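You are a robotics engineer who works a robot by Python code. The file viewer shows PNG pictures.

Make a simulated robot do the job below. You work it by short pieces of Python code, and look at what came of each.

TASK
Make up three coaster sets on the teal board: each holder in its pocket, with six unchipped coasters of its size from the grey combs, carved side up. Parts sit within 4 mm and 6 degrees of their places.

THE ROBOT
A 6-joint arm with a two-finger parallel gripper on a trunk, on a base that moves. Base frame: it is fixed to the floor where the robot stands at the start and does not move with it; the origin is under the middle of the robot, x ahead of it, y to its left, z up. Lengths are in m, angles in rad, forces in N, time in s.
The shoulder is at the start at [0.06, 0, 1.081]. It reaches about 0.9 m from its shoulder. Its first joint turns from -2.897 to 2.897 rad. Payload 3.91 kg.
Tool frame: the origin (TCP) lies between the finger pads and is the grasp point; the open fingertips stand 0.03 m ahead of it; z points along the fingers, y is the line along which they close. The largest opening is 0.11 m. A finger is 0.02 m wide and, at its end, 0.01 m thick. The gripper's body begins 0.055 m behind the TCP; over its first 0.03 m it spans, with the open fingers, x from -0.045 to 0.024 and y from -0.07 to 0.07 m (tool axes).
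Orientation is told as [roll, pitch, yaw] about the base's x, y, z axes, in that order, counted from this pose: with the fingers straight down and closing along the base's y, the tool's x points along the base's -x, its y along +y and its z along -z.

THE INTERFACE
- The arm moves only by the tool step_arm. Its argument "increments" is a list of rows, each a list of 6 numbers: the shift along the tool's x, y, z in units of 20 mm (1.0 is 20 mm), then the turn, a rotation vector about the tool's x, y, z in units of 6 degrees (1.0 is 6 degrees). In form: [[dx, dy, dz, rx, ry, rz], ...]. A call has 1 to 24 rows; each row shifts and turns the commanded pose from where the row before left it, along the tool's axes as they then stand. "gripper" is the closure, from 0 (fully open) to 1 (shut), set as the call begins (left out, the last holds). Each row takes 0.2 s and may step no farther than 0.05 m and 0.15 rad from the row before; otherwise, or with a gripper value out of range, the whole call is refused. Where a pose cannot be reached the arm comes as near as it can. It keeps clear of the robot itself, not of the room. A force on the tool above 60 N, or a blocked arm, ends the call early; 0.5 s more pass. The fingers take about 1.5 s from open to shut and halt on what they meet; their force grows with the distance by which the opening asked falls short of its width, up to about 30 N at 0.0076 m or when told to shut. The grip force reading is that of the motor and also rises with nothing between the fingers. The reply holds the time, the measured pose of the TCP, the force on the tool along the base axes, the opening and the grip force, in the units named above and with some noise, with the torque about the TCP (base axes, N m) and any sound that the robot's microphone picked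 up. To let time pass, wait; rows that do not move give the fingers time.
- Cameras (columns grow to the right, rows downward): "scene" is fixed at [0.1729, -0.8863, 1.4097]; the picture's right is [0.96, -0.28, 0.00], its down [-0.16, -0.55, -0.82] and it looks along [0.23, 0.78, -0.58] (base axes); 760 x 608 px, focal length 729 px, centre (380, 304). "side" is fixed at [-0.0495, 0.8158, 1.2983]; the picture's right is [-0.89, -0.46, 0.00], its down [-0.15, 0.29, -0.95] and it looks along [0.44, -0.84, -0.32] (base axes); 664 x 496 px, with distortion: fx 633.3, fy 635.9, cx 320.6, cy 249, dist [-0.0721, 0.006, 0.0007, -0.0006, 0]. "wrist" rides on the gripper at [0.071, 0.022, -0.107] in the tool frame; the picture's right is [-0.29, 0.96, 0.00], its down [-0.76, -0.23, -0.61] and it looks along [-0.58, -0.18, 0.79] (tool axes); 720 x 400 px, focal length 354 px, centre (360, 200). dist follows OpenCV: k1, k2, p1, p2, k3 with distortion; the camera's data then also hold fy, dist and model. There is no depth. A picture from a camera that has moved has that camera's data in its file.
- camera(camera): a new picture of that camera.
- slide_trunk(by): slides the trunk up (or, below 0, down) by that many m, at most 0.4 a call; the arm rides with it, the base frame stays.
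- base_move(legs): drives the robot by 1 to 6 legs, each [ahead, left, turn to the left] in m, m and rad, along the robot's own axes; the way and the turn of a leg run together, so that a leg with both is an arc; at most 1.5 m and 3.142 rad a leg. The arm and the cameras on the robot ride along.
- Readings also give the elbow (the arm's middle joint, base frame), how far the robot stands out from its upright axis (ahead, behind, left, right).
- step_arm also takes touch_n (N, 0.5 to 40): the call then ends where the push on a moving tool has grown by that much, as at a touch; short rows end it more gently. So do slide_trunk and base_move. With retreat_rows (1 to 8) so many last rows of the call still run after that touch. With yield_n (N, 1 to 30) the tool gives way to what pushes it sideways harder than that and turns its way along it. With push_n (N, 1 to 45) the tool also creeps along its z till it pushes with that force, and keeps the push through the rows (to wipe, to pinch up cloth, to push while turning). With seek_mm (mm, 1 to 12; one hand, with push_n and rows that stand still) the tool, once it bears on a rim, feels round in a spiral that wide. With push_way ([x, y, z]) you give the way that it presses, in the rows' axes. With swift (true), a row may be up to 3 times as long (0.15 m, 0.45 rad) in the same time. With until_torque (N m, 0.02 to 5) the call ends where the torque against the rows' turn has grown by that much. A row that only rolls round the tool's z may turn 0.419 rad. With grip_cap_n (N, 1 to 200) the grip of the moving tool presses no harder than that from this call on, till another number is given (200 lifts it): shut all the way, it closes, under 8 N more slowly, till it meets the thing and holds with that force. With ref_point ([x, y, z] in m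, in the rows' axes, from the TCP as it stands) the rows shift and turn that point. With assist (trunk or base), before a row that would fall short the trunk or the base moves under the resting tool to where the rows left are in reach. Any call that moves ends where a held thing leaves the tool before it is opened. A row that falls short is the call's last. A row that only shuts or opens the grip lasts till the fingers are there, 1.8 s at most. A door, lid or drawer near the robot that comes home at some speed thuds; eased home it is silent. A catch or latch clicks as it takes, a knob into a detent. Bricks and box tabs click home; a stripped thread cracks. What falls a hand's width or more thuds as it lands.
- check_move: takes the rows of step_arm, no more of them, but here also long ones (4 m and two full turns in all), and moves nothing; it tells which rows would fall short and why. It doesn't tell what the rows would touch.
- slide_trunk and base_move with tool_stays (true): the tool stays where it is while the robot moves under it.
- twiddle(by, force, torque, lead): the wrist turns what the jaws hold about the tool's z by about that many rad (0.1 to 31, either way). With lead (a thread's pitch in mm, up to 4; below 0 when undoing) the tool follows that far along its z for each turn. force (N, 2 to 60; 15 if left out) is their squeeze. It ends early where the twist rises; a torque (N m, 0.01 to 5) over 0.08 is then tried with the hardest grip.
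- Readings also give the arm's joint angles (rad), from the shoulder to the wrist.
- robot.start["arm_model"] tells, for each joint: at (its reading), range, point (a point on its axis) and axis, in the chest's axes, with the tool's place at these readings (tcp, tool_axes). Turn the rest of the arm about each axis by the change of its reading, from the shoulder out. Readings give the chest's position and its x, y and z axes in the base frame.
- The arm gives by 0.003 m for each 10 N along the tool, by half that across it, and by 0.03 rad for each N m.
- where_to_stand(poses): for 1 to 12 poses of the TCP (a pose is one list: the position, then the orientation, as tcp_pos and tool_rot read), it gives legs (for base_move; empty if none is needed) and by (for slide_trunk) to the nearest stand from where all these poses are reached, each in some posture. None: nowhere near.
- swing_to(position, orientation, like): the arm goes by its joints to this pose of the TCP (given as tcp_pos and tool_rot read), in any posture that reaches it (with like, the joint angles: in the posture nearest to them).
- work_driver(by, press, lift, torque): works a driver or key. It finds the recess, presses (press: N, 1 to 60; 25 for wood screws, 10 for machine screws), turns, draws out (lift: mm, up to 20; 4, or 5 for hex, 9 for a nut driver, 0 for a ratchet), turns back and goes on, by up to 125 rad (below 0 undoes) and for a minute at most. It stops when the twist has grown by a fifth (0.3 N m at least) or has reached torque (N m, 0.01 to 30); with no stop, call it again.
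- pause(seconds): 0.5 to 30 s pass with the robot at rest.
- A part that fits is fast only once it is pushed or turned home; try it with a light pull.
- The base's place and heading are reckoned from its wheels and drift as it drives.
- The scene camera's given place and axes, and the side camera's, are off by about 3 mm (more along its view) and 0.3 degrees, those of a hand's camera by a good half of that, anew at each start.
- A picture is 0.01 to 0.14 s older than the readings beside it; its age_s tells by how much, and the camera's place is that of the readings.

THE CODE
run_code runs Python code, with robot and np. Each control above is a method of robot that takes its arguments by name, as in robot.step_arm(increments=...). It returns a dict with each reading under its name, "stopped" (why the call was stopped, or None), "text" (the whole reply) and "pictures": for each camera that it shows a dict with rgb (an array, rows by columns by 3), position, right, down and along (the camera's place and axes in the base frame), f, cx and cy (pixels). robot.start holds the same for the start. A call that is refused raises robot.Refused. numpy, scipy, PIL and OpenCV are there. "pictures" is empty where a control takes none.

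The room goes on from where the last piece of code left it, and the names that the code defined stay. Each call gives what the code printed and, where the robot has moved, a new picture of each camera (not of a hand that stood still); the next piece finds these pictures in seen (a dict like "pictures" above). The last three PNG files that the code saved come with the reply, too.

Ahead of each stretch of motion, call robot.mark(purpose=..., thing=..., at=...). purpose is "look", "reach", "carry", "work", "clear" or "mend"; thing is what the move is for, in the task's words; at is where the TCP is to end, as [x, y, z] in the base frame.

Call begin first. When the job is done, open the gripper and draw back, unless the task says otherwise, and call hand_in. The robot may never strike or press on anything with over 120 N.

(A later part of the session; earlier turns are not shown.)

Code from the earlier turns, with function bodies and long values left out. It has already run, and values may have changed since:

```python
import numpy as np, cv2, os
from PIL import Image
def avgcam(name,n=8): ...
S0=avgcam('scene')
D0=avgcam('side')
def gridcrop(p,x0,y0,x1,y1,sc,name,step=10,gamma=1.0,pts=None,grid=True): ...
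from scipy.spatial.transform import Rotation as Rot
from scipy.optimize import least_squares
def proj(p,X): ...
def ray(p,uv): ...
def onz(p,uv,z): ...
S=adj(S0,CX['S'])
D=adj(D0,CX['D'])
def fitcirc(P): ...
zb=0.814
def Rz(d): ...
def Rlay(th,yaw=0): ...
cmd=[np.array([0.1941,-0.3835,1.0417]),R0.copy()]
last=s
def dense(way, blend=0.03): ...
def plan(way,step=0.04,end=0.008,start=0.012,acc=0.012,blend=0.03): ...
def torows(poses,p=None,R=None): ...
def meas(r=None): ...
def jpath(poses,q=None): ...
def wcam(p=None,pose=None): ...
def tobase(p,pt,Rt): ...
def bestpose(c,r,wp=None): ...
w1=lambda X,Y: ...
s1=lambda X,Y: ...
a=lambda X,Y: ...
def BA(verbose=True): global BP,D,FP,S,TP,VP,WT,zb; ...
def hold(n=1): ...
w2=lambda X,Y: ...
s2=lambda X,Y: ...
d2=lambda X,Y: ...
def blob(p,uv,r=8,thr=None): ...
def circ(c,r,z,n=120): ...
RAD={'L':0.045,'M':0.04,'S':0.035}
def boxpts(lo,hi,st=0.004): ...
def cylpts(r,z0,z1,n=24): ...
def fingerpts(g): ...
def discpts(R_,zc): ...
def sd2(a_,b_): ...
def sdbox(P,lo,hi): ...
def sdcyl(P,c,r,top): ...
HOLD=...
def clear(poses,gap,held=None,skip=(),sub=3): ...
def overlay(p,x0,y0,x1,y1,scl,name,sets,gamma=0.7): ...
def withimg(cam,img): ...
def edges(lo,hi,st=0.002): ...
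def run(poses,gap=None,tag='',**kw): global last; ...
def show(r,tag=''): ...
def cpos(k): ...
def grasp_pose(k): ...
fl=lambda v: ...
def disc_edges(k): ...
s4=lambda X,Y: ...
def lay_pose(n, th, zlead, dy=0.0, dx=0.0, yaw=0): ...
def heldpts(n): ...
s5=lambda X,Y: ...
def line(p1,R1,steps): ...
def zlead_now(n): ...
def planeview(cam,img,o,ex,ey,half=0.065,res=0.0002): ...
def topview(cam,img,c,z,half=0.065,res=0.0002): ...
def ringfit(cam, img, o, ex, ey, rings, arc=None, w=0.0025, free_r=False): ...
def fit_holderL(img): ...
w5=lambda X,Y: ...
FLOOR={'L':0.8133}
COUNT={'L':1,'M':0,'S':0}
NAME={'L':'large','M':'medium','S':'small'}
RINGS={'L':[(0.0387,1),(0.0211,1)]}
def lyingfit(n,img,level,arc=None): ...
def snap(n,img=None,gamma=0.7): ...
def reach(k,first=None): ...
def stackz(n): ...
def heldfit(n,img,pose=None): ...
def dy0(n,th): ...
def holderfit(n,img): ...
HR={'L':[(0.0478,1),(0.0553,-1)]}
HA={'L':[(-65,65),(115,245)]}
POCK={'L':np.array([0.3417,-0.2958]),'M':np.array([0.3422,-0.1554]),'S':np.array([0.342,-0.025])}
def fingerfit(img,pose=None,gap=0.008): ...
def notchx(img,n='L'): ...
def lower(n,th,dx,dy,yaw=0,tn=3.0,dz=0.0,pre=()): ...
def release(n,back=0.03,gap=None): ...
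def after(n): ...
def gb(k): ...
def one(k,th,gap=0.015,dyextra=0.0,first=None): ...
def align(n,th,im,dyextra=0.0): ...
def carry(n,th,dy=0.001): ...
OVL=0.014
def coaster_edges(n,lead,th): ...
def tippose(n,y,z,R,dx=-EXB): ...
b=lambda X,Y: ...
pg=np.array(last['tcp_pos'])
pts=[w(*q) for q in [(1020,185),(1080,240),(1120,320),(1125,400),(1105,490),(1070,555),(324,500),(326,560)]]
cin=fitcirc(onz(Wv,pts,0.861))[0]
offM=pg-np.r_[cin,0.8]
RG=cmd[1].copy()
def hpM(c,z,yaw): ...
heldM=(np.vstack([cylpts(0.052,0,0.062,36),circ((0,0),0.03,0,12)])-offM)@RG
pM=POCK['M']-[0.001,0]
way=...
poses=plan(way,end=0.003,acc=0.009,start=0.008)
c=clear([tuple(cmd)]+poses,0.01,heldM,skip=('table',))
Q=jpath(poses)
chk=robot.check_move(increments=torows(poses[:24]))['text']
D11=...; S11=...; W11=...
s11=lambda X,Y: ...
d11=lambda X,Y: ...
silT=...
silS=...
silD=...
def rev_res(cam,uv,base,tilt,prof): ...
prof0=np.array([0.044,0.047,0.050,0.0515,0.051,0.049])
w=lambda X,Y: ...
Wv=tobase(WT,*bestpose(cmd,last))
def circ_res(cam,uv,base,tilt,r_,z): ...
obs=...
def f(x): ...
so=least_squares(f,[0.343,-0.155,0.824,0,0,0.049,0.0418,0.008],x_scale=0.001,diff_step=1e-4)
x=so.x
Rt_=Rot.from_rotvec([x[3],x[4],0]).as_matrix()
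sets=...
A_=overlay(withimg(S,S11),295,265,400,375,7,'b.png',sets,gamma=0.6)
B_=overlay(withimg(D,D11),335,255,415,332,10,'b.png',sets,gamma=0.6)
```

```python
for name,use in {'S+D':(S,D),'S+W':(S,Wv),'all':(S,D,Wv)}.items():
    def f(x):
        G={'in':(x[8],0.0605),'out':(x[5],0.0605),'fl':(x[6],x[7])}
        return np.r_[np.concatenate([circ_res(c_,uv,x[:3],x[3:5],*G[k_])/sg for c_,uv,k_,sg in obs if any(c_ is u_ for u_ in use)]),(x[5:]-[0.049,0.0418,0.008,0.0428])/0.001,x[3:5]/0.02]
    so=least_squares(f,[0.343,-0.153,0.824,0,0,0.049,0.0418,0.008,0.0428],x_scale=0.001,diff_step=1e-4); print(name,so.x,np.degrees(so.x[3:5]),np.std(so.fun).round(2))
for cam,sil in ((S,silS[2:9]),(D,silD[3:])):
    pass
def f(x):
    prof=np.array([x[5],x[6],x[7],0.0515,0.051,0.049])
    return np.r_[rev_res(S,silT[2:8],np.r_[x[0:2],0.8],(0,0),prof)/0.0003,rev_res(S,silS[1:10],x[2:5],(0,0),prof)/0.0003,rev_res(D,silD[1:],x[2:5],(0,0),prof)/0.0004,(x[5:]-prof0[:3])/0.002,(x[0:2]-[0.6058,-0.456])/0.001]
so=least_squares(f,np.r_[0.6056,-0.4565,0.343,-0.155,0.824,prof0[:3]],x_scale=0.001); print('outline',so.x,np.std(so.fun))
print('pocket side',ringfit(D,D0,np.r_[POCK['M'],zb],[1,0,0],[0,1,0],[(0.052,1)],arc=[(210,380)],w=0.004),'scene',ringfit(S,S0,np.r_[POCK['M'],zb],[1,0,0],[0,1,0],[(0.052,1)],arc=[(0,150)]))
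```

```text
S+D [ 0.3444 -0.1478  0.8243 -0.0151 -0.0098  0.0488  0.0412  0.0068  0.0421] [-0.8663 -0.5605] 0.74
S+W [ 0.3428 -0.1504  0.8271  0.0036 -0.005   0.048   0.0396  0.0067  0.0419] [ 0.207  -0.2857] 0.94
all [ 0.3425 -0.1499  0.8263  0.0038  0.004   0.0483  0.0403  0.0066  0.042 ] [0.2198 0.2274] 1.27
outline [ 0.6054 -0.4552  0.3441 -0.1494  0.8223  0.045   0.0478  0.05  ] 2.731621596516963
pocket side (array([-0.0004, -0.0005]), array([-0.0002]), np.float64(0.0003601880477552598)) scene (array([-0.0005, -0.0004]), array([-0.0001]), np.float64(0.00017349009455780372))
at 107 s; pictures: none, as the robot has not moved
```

```python
POCK['M']=np.array([0.3418,-0.1558])
p0=cmd[0].copy(); R=cmd[1].copy(); d=np.array([-0.0016,-0.006,0])
poses=[(p0+d*f_+[0,0,-dz],R) for f_,dz in [(0.5,0.002),(1,0.006),(1,0.011),(1,0.0145),(1,0.0165),(1,0.018),(1,0.0195),(1,0.021)]]
r=run(poses,tag='set',touch_n=2.5)
S12=avgcam('scene',4); D12=avgcam('side',4); pM=POCK['M']
sets=[(circ(pM,0.0425,0.867),(0,0,255)),(circ(pM,0.0487,0.867),(0,255,0)),(circ(pM,0.041,0.8128),(255,255,0))]
A_=overlay(withimg(S,S12),295,275,400,385,7,'b.png',sets,gamma=0.6); B_=overlay(withimg(D,D12),335,258,415,335,10,'b.png',sets,gamma=0.6)
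Image.fromarray(np.hstack([A_,B_])).save('b.png')
```

```text
set t 108.9 tcp [ 0.2971 -0.1449  0.8629] err [ 0.8 -1.1 -0. ] deg [-0.   0.1  0.1] F [0.3, -0.2, -1.4] gap 0.01 gf 30.1 trunk 1.0793 STOP stopped in row 7: the force on the tool changed by as much as was aske
at 109 s; pictures: scene, wrist, side, b.png
```

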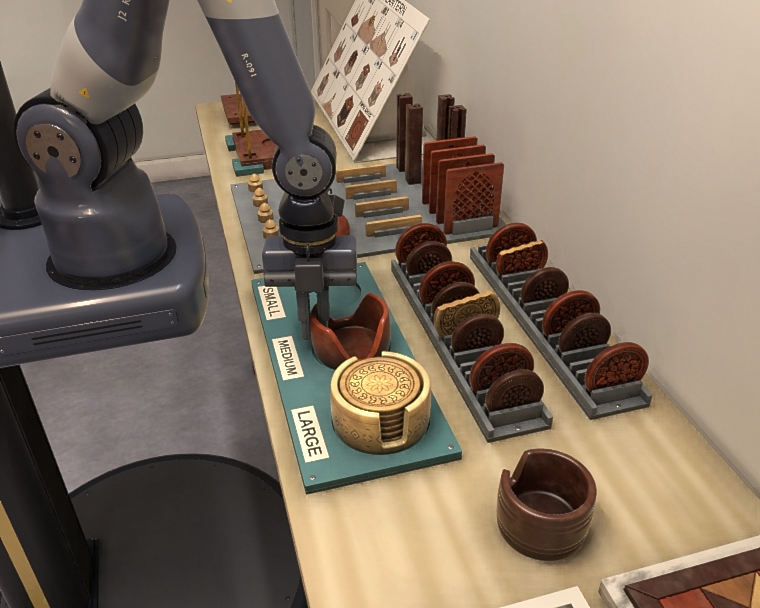

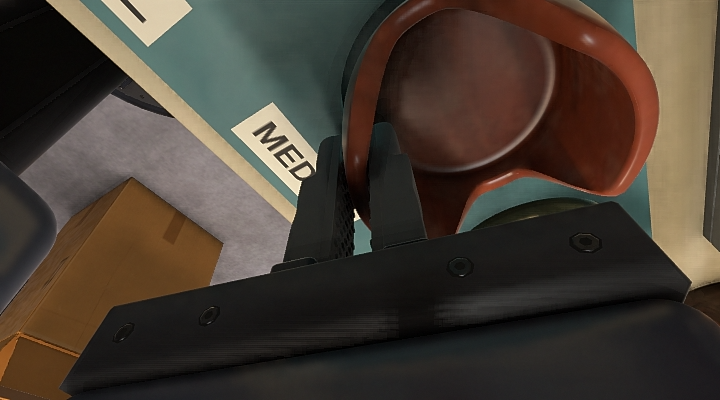

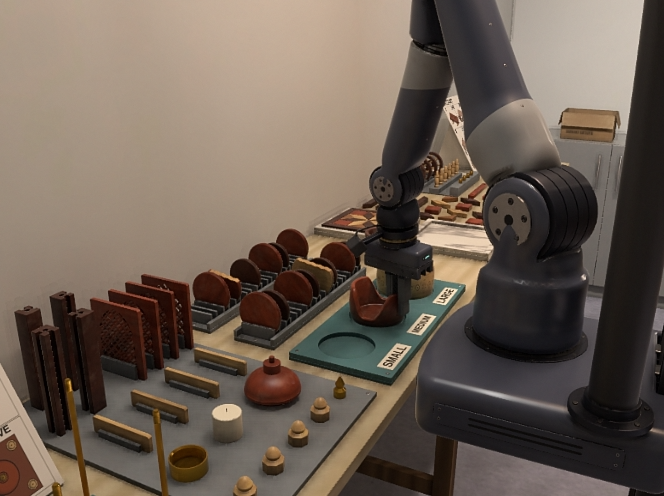

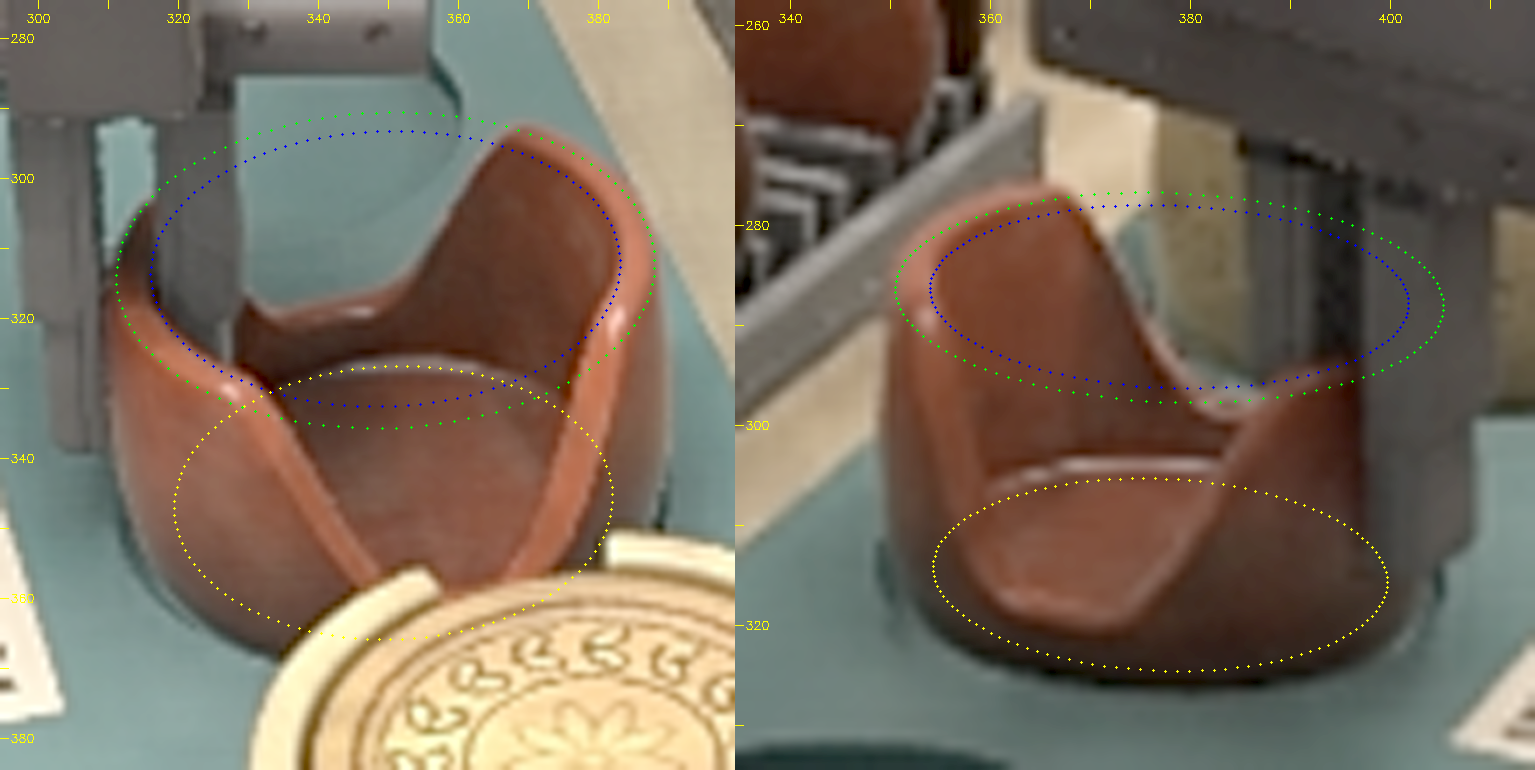

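```python
HOLD['M']=dict(c=POCK['M'].copy(),ro=0.052,ri=0.0425,top=0.8685); FLOOR['M']=0.8138
robot.mark(purpose='clear',thing='medium holder',at=fl(cmd[0]+[0,0,0.06]))
r=run(hold(1),gap=0.02,tag='open')
reach(('A',3),first=[(cmd[0]+[0,0,0.08],cmd[1],0.03)])
carry('M',21.5,dy=dy0('M',21.5))
S13=avgcam('scene',4); pp,RR=cmd
V=planeview(S,S13,pp+RR@[0,-0.0045,0.0296-OVL+0.04],-RR[:,0],-RR[:,2],half=0.055,res=0.00015)
Image.fromarray(np.hstack([(255*(V/255.)**0.6).astype(np.uint8),cv2.resize(snap('M',S13),(650,733))])).save('a.png')
print(fingerfit(S13))
def radial(n,img,off=(0,0)):
    pp,RR=cmd; o=pp+RR@[0,-0.0045,0.0296-OVL+RAD[n]]; rr=np.arange(0.008,RAD[n]+0.004,0.0005); t=np.radians(np.r_[110:430:4])
    P=o+(off[0]+np.outer(rr,np.cos(t)))[...,None]*(-RR[:,0])+(off[1]+np.outer(rr,np.sin(t)))[...,None]*(-RR[:,2])
    uv=(proj(S,P.reshape(-1,3))-0.5).astype(np.float32).reshape(len(rr),len(t),2); v=cv2.remap(img['rgb'].astype(np.float32),uv[...,0],uv[...,1],cv2.INTER_CUBIC).sum(2)
    return [(round(a_*1000,1),int(b_)) for a_,b_ in zip(rr,np.median(v,1))]
print(radial('M',S13))
```

```text
open t 109.9 tcp [ 0.2975 -0.1448  0.8626] err [ 1.2 -1.  -0.3] deg [-0.   0.1  0.1] F [0.2, -0.4, -0.4] gap 0.0199 gf 0.0 trunk 1.0794  ['mean force: [-0.19, -0.02, -0.1]']
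reach 21 [(13.9, ('A', 4)), (23.0, 'board')] [(13.9, ('A', 4)), (46.0, ('A', 5))]
at A3 t 114.4 tcp [ 0.4921 -0.1096  0.9016] err [ 2.8  0.8 -1.2] deg [-0.1  0.5  0.1] F [-0.1, 0.7, -0.4] gap 0.0179 gf 0.1 trunk 1.0794  
grip t 115.0 tcp [ 0.4916 -0.1101  0.9021] err [ 2.3  0.3 -0.7] deg [-0.2  0.5  0.1] F [-0.3, -0.1, -0.1] gap 0.0079 gf 30.3 trunk 1.0794  ['mean force: [-0.06, -0.26, -0.15]']
carry 16 0.03 [(9.0, 'M'), (18.9, ('A', 4)), (35.3, ('A', 5))]
over M t 118.5 tcp [ 0.3426 -0.1043  0.9135] err [ 2.3 -0.3 -2.8] deg [-0.2  0.5  0.1] F [0.0, 0.3, 0.1] gap 0.0079 gf 30.6 trunk 1.0806  
(np.float64(0.0013000000000000008), np.float64(0.0202))
[(np.float64(8.0), 227), (np.float64(8.5), 257), (np.float64(9.0), 271), (np.float64(9.5), 275), (np.float64(10.0), 279), (np.float64(10.5), 274), (np.float64(11.0), 268), (np.float64(11.5), 270), (np.float64(12.0), 264), (np.float64(12.5), 258), (np.float64(13.0), 245), (np.float64(13.5), 227), (np.float64(14.0), 211), (np.float64(14.5), 198), (np.float64(15.0), 195), (np.float64(15.5), 199), (np.float64(16.0), 195), (np.float64(16.5), 187), (np.float64(17.0), 192), (np.float64(17.5), 199), (np.float64(18.0), 201), (np.float64(18.5), 223), (np.float64(19.0), 225), (np.float64(19.5), 231), (np.float64(20.0), 240), (np.float64(20.5), 257), (np.float64(21.0), 260), (np.float64(21.5), 259), (np.float64(22.0), 254), (np.float64(22.5), 243), (np.float64(23.0), 228), (np.float64(23.5), 241), (np.float64(24.0), 231), (np.float64(24.5), 236), (np.float64(25.0), 253), (np.float64(25.5), 256), (np.float64(26.0), 251), (np.float64(26.5), 241), (np.float64(27.0), 230), (np.float64(27.5), 231), (np.float64(28.0), 226), (np.float64(28.5), 225), (np.float64(29.0), 236), (np.float64(29.5), 251), (np.float64(30.0), 263), (np.float64(30.5), 248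), (np.float64(31.0), 246), (np.float64(31.5), 219), (np.float64(32.0), 210), (np.float64(32.5), 218), (np.float64(33.0), 210), (np.float64(33.5), 231), (np.float64(34.0), 262), (np.float64(34.5), 262), (np.float64(35.0), 284), (np.float64(35.5), 296), (np.float64(36.0), 310), (np.float64(36.5), 308), (np.float64(37.0), 319), (np.float64(37.5), 323), (np.float64(38.0), 306), (np.float64(38.5), 290), (np.float64(39.0), 288), (np.float64(39.5), 282), (np.float64(40.0), 271), (np.float64(40.5), 245), (np.float64(41.0), 235), (np.float64(41.5), 232), (np.float64(42.0), 220), (np.float64(42.5), 210), (np.float64(43.0), 212), (np.float64(43.5), 209)]
at 119 s; pictures: scene, wrist, side, a.png
```

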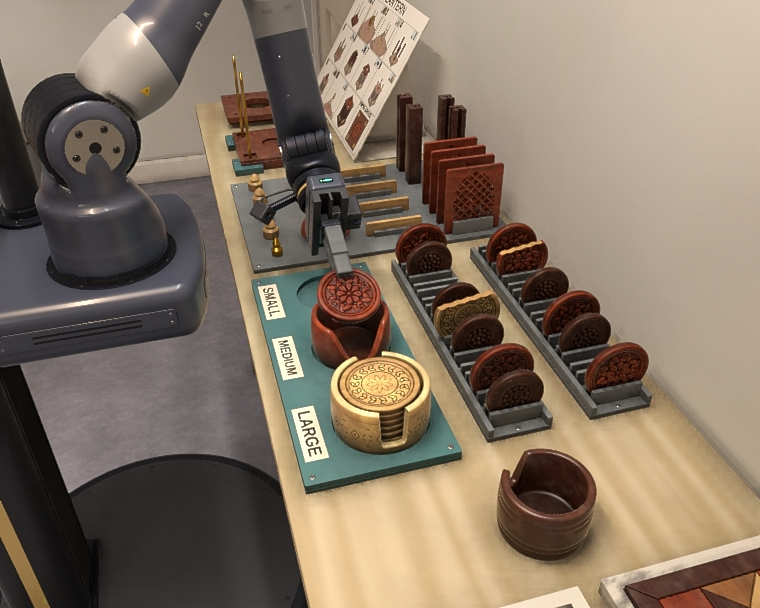

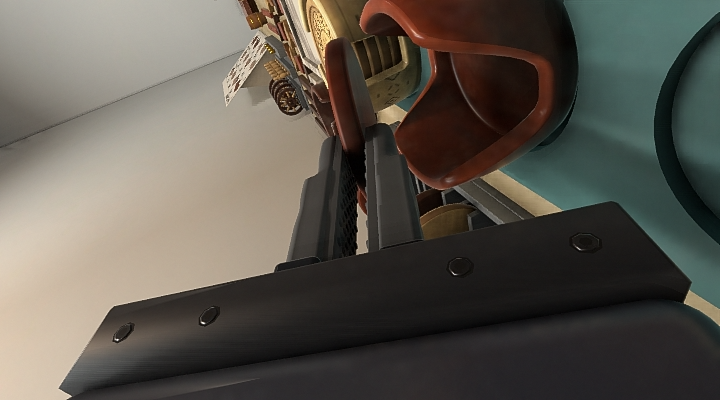

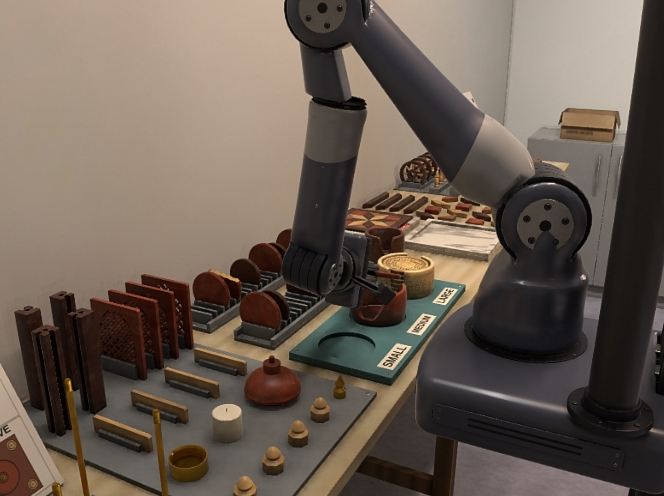

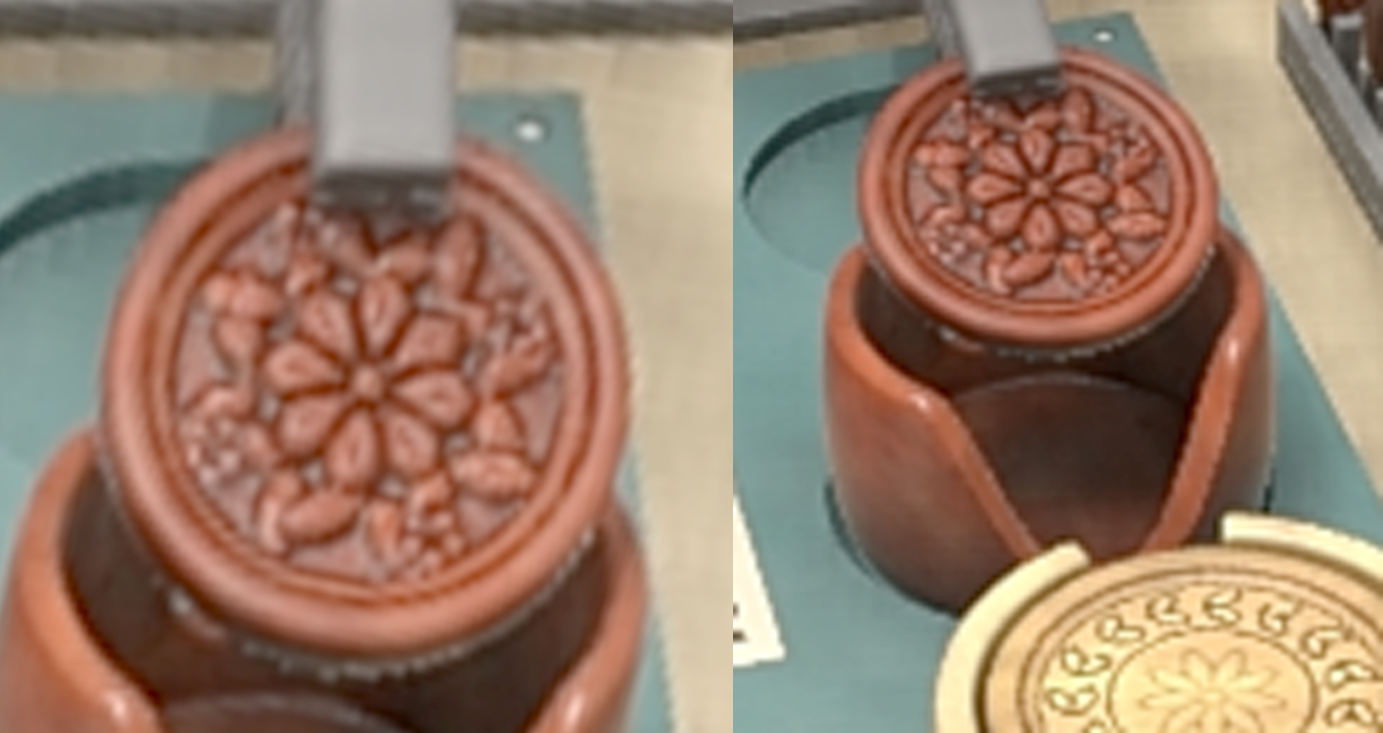

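```python
RINGS['M']=[(0.0335,1)]; HR['M']=[(0.0428,1)]; HA['M']=[(-35,35),(150,215)]
print(heldfit('M',S13),holderfit('M',S12))
dx,dy,yaw=align('M',21.5,S13)
cmd[0]=cmd[0]+[0,0,-0.0014]
e=lower('M',21.5,dx,dy,0.0); ims=[snap('M')]
def after(n):
    im=avgcam('scene',3); c,e_=holderfit(n,im); ly=lyingfit(n,im,COUNT[n],[(0,180),(240,300)] if COUNT[n]<5 else None)
    print('holder off pocket',((c-POCK[n])*1000).round(1),round(e_,5),'coaster off pocket',((HOLD[n]['c']+ly[0]-POCK[n])*1000).round(1),'fit',round(ly[2],5),ly[1])
    return snap(n,im)
if abs(e)<0.003: release('M',gap=0.016); ims.append(after('M'))
Image.fromarray(np.hstack(ims)).save('a.png')
```

```text
(array([ 0.0003, -0.0019]), array([0.0012]), np.float64(0.0001700563970159928)) (array([ 0.3415, -0.1544]), np.float64(0.00020405822237691415))
held [ 0.0003 -0.0019] 0.00017 finger 0.0013 0.0202
  ox -0.0010 dx -0.0004 dy 0.0043 yaw 0.8
lower t 121.9 tcp [ 0.3439 -0.1033  0.853 ] err [2.5 0.7 0.4] deg [-0.2 -0.1 -0. ] F [1.1, 0.1, -0.7] gap 0.0079 gf 30.2 trunk 1.0806  
  ends 0.0 mm over the expected height
open t 122.4 tcp [ 0.3443 -0.1037  0.8526] err [2.9 0.3 0. ] deg [-0.3 -0.1 -0. ] F [0.4, 0.6, 0.7] gap 0.0159 gf 0.2 trunk 1.0806  ['mean force: [0.18, -0.16, 0.26]']
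back t 124.5 tcp [ 0.3442 -0.076   0.8552] err [ 2.8 -2.   0.6] deg [-0.3 -0.1 -0. ] F [0.8, 0.0, -0.6] gap 0.0158 gf 0.0 trunk 1.0806  
holder off pocket [0.9 3.1] 0.00014 coaster off pocket [-0.5 -0.3] fit 0.00071 [-0.0015]
at 125 s; pictures: scene, wrist, side, a.png
```

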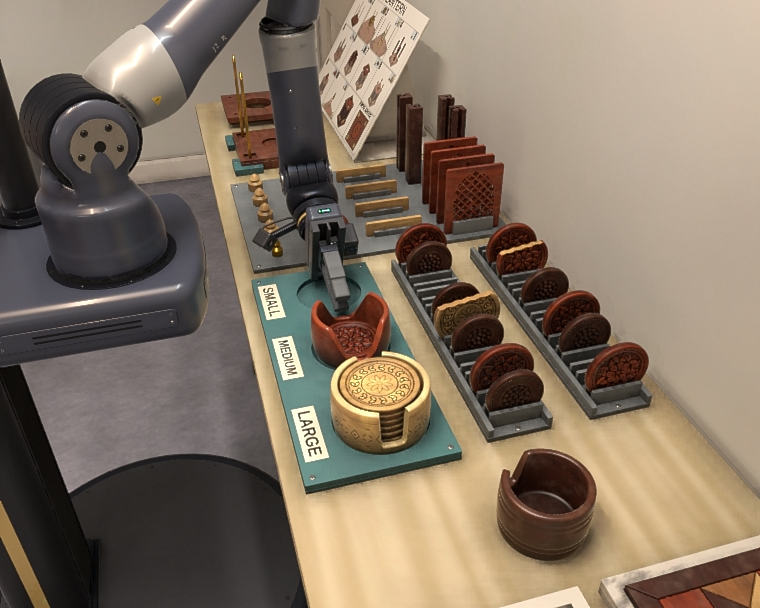

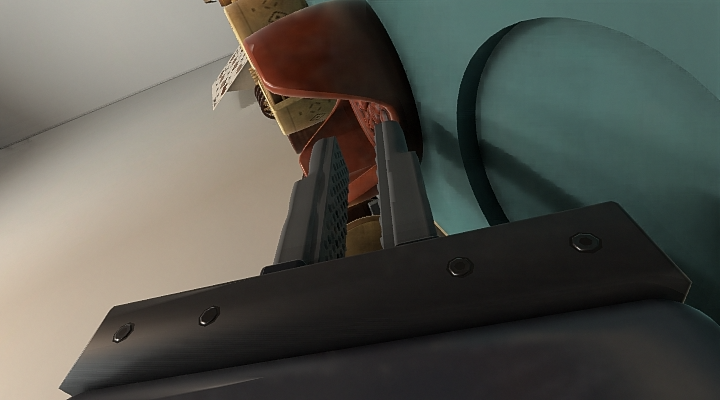

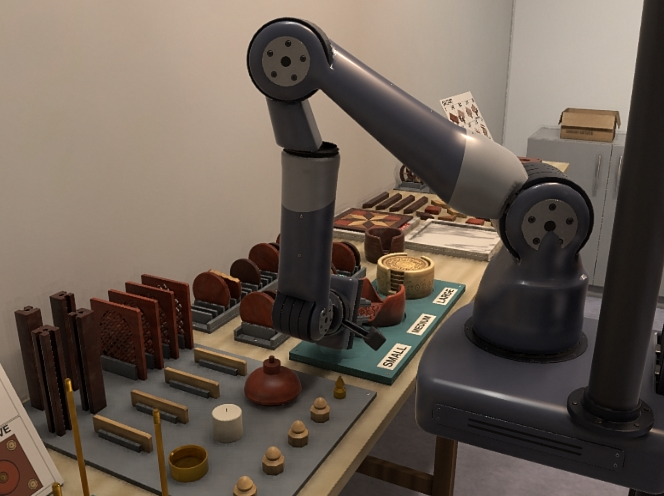

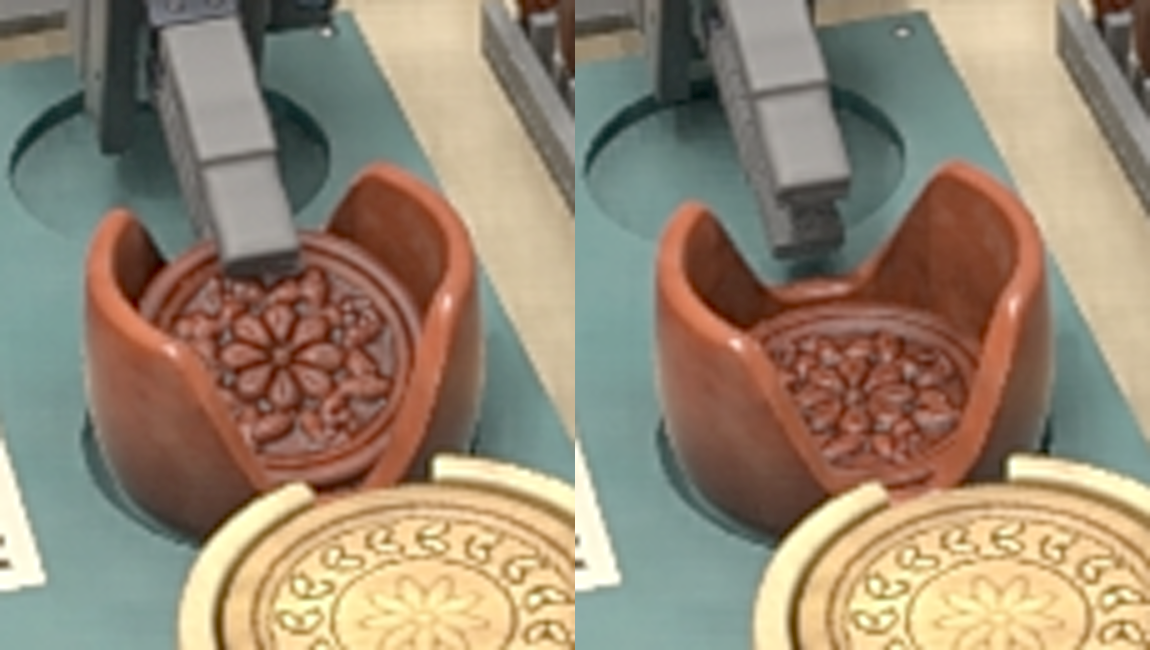

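```python
S14=avgcam('scene',4); D14=avgcam('side',4); W14=avgcam('wrist',4); pM=POCK['M']
HR['M']=[(0.0425,1)]
for nm,im in dict(S12=S12,S13=S13,S14=S14).items():
    print(nm,[ (z,(ringfit(S,im,np.r_[pM,z],[1,0,0],[0,1,0],[(0.0425,1)],arc=[(-35,35),(150,215)],w=0.004,free_r=True)[0]*1000).round(1)) for z in (0.8675,0.8685)])
def marks(V,c,rs,half=0.065,res=0.0002):
    V=np.ascontiguousarray((255*(V/255.)**0.6).astype(np.uint8)); n=V.shape[0]
    for r_ in rs:
        for t in np.radians(np.arange(0,360,5)): cv2.circle(V,(int(n/2+(c[0]+r_*np.cos(t))/res),int(n/2-(c[1]+r_*np.sin(t))/res)),1,(0,255,0),-1)
    return V
Image.fromarray(np.hstack([marks(topview(S,im,pM,0.868),(0,0),[0.0425,0.049]) for im in (S13,S14)])).save('a.png')
Wv=withimg(tobase(WT,*bestpose(cmd,last)),W14)
overlay(Wv,230,0,530,230,5,'b.png',[(circ(pM,0.052,zb),(255,0,255)),(circ(pM,0.0425,0.868),(0,0,255)),(circ(POCK['S'],0.0463,zb),(255,0,255))],gamma=0.5)
overlay(withimg(D,D14),335,258,415,335,10,'c.png',[(circ(pM,0.052,zb),(255,0,255)),(circ(pM,0.049,0.868),(0,255,0))],gamma=0.6)
```

```text
S12 [(0.8675, array([0. , 2.6])), (0.8685, array([-0.3,  1.4]))]
S13 [(0.8675, array([0.6, 0.9])), (0.8685, array([ 0.3, -0.3]))]
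S14 [(0.8675, array([1.3, 4.5])), (0.8685, array([1. , 3.2]))]
at 125 s; pictures: a.png, b.png, c.png
```

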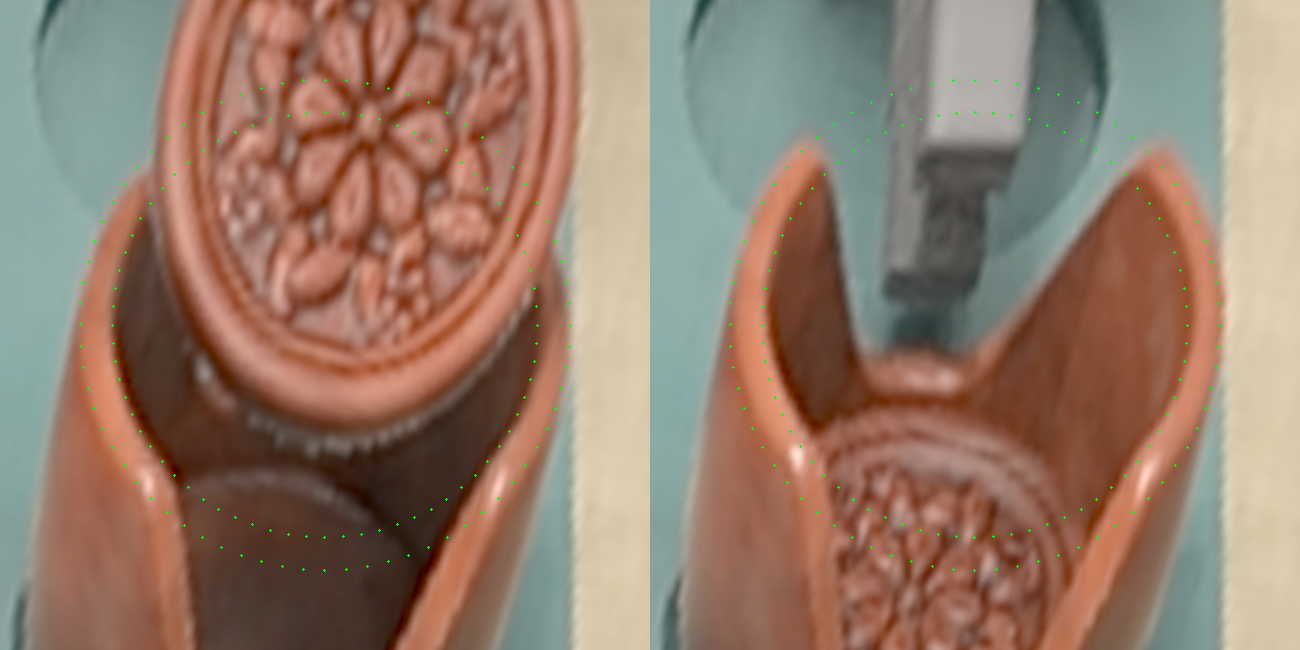

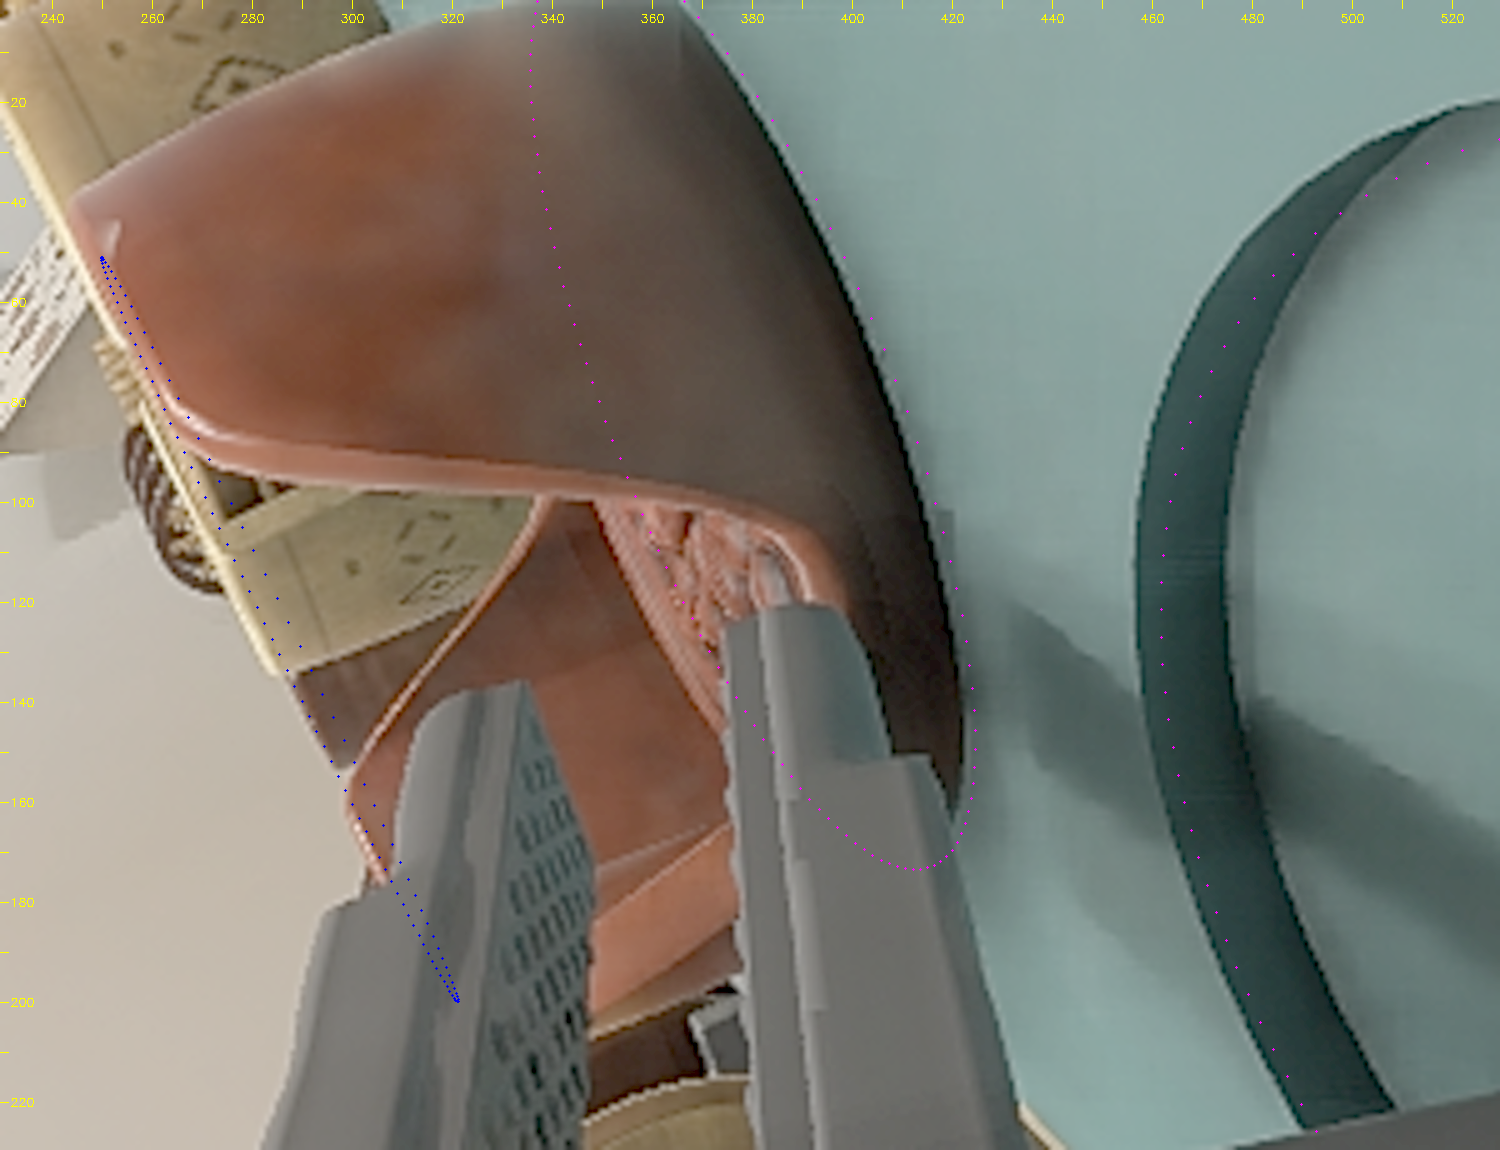

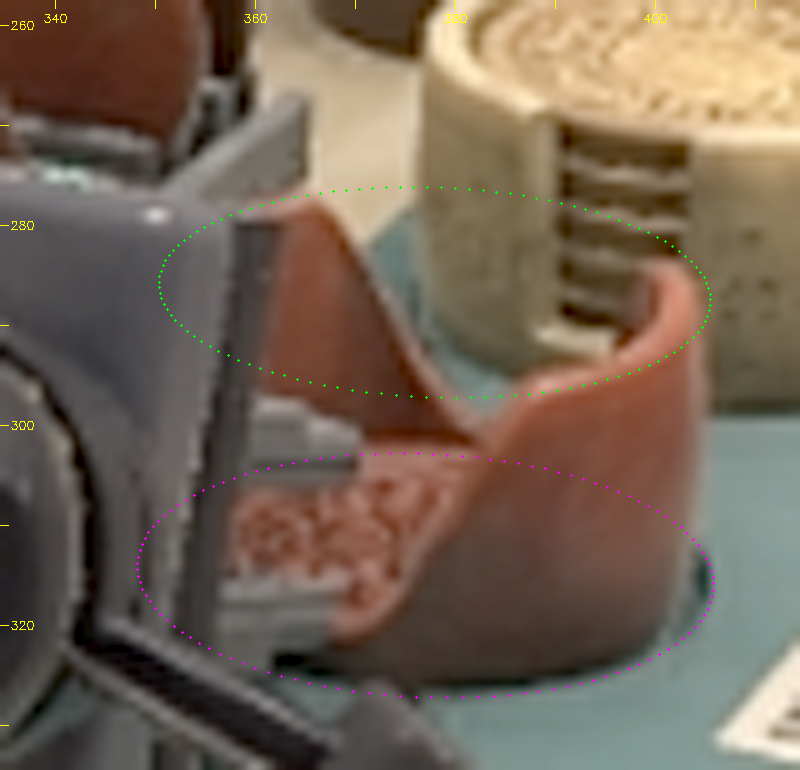

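```python
EXB=0.002
HOLD['M']['c']=POCK['M']+[0.0008,0.0035]
th=18.5
reach(('A',0)); carry('M',th,dy=dy0('M',th))
im=avgcam('scene',3); ims=[snap('M',im)]; dx,dy,yaw=align('M',th,im); print(holderfit('M',im))
z=stackz('M'); yaw=yaw*0.5
poses=[lay_pose('M',th,zz,dy=dy,dx=dx,yaw=yaw) for zz in (0.868,0.857,0.846,0.836,z+0.006)]
HOLD['M']['c']=POCK['M'].copy()
poses+=[lay_pose('M',th,zz,dy=d_,dx=dx,yaw=yaw) for zz,d_ in ((z+0.004,0.004),(z+0.003,0.0015),(z+0.002,0.0))]
r=run(poses,tag='lower',touch_n=4)
im=avgcam('scene',3); ims.append(snap('M',im)); c,e_=holderfit('M',im); print('holder off pocket',(c-POCK['M'])*1000,e_)
Image.fromarray(np.hstack(ims)).save('a.png')
```

```text
reach 16 [(14.0, ('A', 1)), (16.2, 'board')] [(14.0, ('A', 1)), (53.1, 'M')]
at A0 t 128.0 tcp [ 0.493  -0.0027  0.9023] err [ 3.7 -3.1 -0.5] deg [-0.1  0.  -0.1] F [-0.7, -0.6, -0.9] gap 0.0178 gf 0.1 trunk 1.0806  
grip t 128.8 tcp [ 0.4934 -0.0023  0.9028] err [ 4.1 -2.7  0. ] deg [-0.  -0.  -0.1] F [0.7, 2.8, 0.8] gap 0.008 gf 29.4 trunk 1.0806  ['mean force: [-0.08, 1.0, -0.15]']
carry 16 0.03 [(9.0, 'M'), (18.9, ('A', 1)), (44.5, 'board')]
over M t 132.5 tcp [ 0.3438 -0.1014  0.9118] err [ 3.2 -1.9  0.2] deg [-0.   0.1  0.1] F [-0.3, 0.7, 0.0] gap 0.008 gf 29.8 trunk 1.0806  
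held [-0.0005 -0.0013] 0.0002 finger 0.0026 0.0204
  ox -0.0031 dx 0.0009 dy 0.0034 yaw 3.3
(array([ 0.3429, -0.1519]), np.float64(0.00021167958969622056))
lower t 135.4 tcp [ 0.3433 -0.1066  0.8576] err [ 2.1 -0.2 -1.3] deg [-0.   0.2 -0.2] F [0.2, 0.3, 0.7] gap 0.008 gf 30.1 trunk 1.0806  
holder off pocket [0.3675 0.5514] 0.00013817337005931734
at 135 s; pictures: scene, wrist, side, a.png
```

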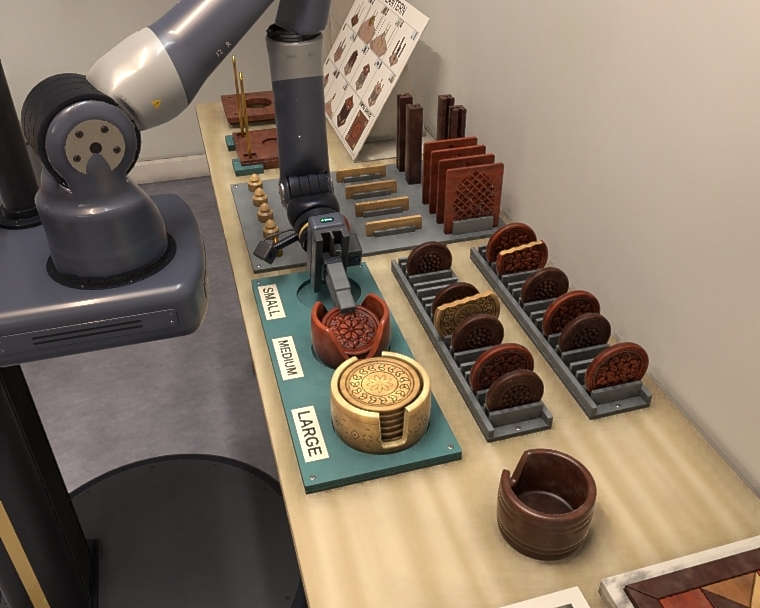

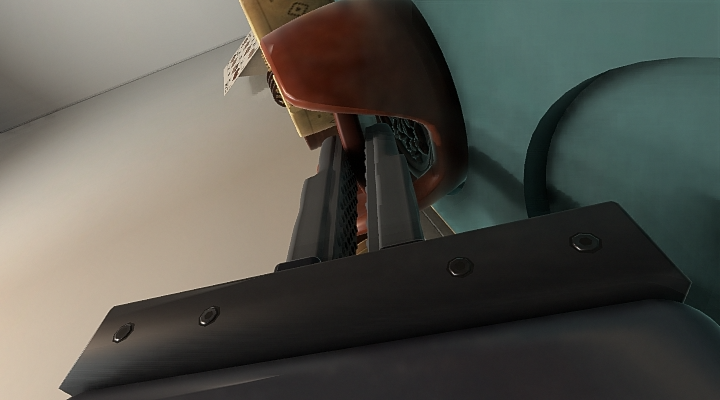

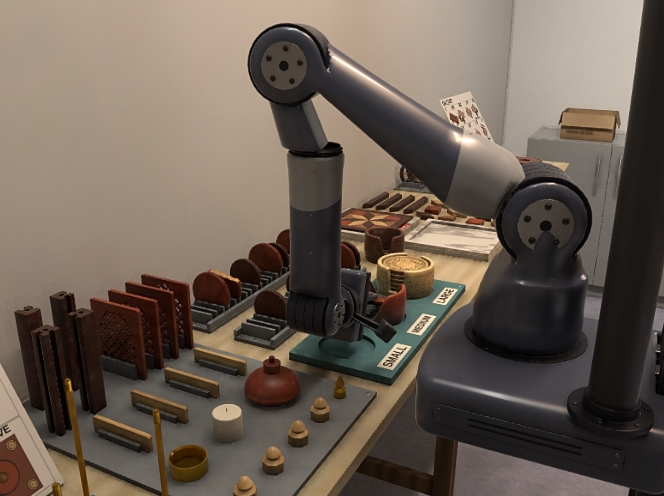

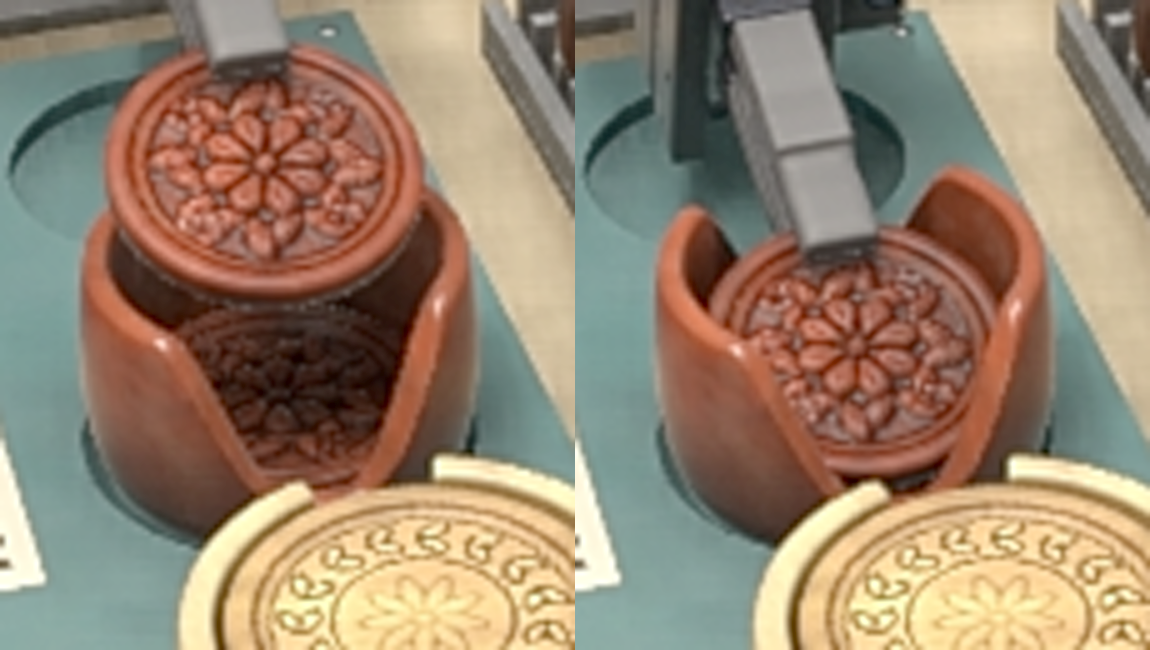

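```python
def release(n,back=0.028,gap=0.016,pitch=30.,rise=0.003):
    p,R=cmd[0].copy(),cmd[1].copy(); u=-R[:,2].copy(); th=np.degrees(np.arcsin(u[2])); u[2]=0; u/=np.linalg.norm(u)
    piv=np.array([0,gap/2+0.01,0.0296]); P=p+R@piv; dth=max(0,pitch-th); ax=np.cross(u,[0,0,1])
    if dth>14: prof=[(0.25,0,0),(0.6,0.0,0),(0.9,0.07,0),(1,0.22,0),(1,0.45,0),(1,0.72,0.3),(1,1,1)]
    elif dth>0: prof=[(0.4,0.0,0),(0.85,0.08,0),(1,0.25,0),(1,0.47,0),(1,0.73,0.3),(1,1,1)]
    else: prof=[(1,0.12,0),(1,0.3,0),(1,0.52,0),(1,0.76,0.3),(1,1,1)]
    poses=[]
    for a_,t,z_ in prof:
        R2=Rot.from_rotvec(ax*np.radians(dth*a_)).as_matrix()@R; poses.append((P+u*back*t+[0,0,rise*z_]-R2@piv,R2))
    robot.mark(purpose='clear',thing=NAME[n]+' coaster',at=fl(poses[-1][0]))
    r=run(hold(1),gap=gap,tag='open')
    r=run(poses,tag='back'); COUNT[n]+=1
    print('  pitch',np.degrees(np.arcsin(-cmd[1][2,2])).round(1))
def gb(k): return np.array([-0.0035,0.001,0.0004]) if k[0]=='A' else np.array([-0.0045,0.0012,0.0008])
EXB=0.0022
r=run([lay_pose('M',th,z+0.0012,dy=-0.0006,dx=dx,yaw=yaw),lay_pose('M',th,z+0.0006,dy=-0.0008,dx=dx,yaw=yaw)],tag='set',touch_n=4)
release('M'); I=after('M'); Image.fromarray(I).save('a.png')
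```

```text
set t 136.2 tcp [ 0.3437 -0.1069  0.8576] err [2.4 0.3 0.1] deg [-0.1  0.2 -0.2] F [-0.8, 0.5, -0.3] gap 0.008 gf 29.6 trunk 1.0806  
open t 136.8 tcp [ 0.3435 -0.1082  0.8571] err [ 2.2 -1.  -0.4] deg [-0.1  0.3 -0.2] F [0.7, -0.1, -0.1] gap 0.0158 gf 0.0 trunk 1.0806  ['mean force: [-0.36, 0.0, 0.1]']
back t 138.4 tcp [ 0.3402 -0.0843  0.865 ] err [-0.4  0.6  0.5] deg [-0.2 -0.1 -0. ] F [0.2, 0.3, -0.1] gap 0.0158 gf 0.0 trunk 1.0806  
  pitch 30.0
holder off pocket [ 0.9 -0.5] 0.00013 coaster off pocket [ 1. -1.] fit 0.00031 [0.0001]
at 138 s; pictures: scene, wrist, side, a.png
```

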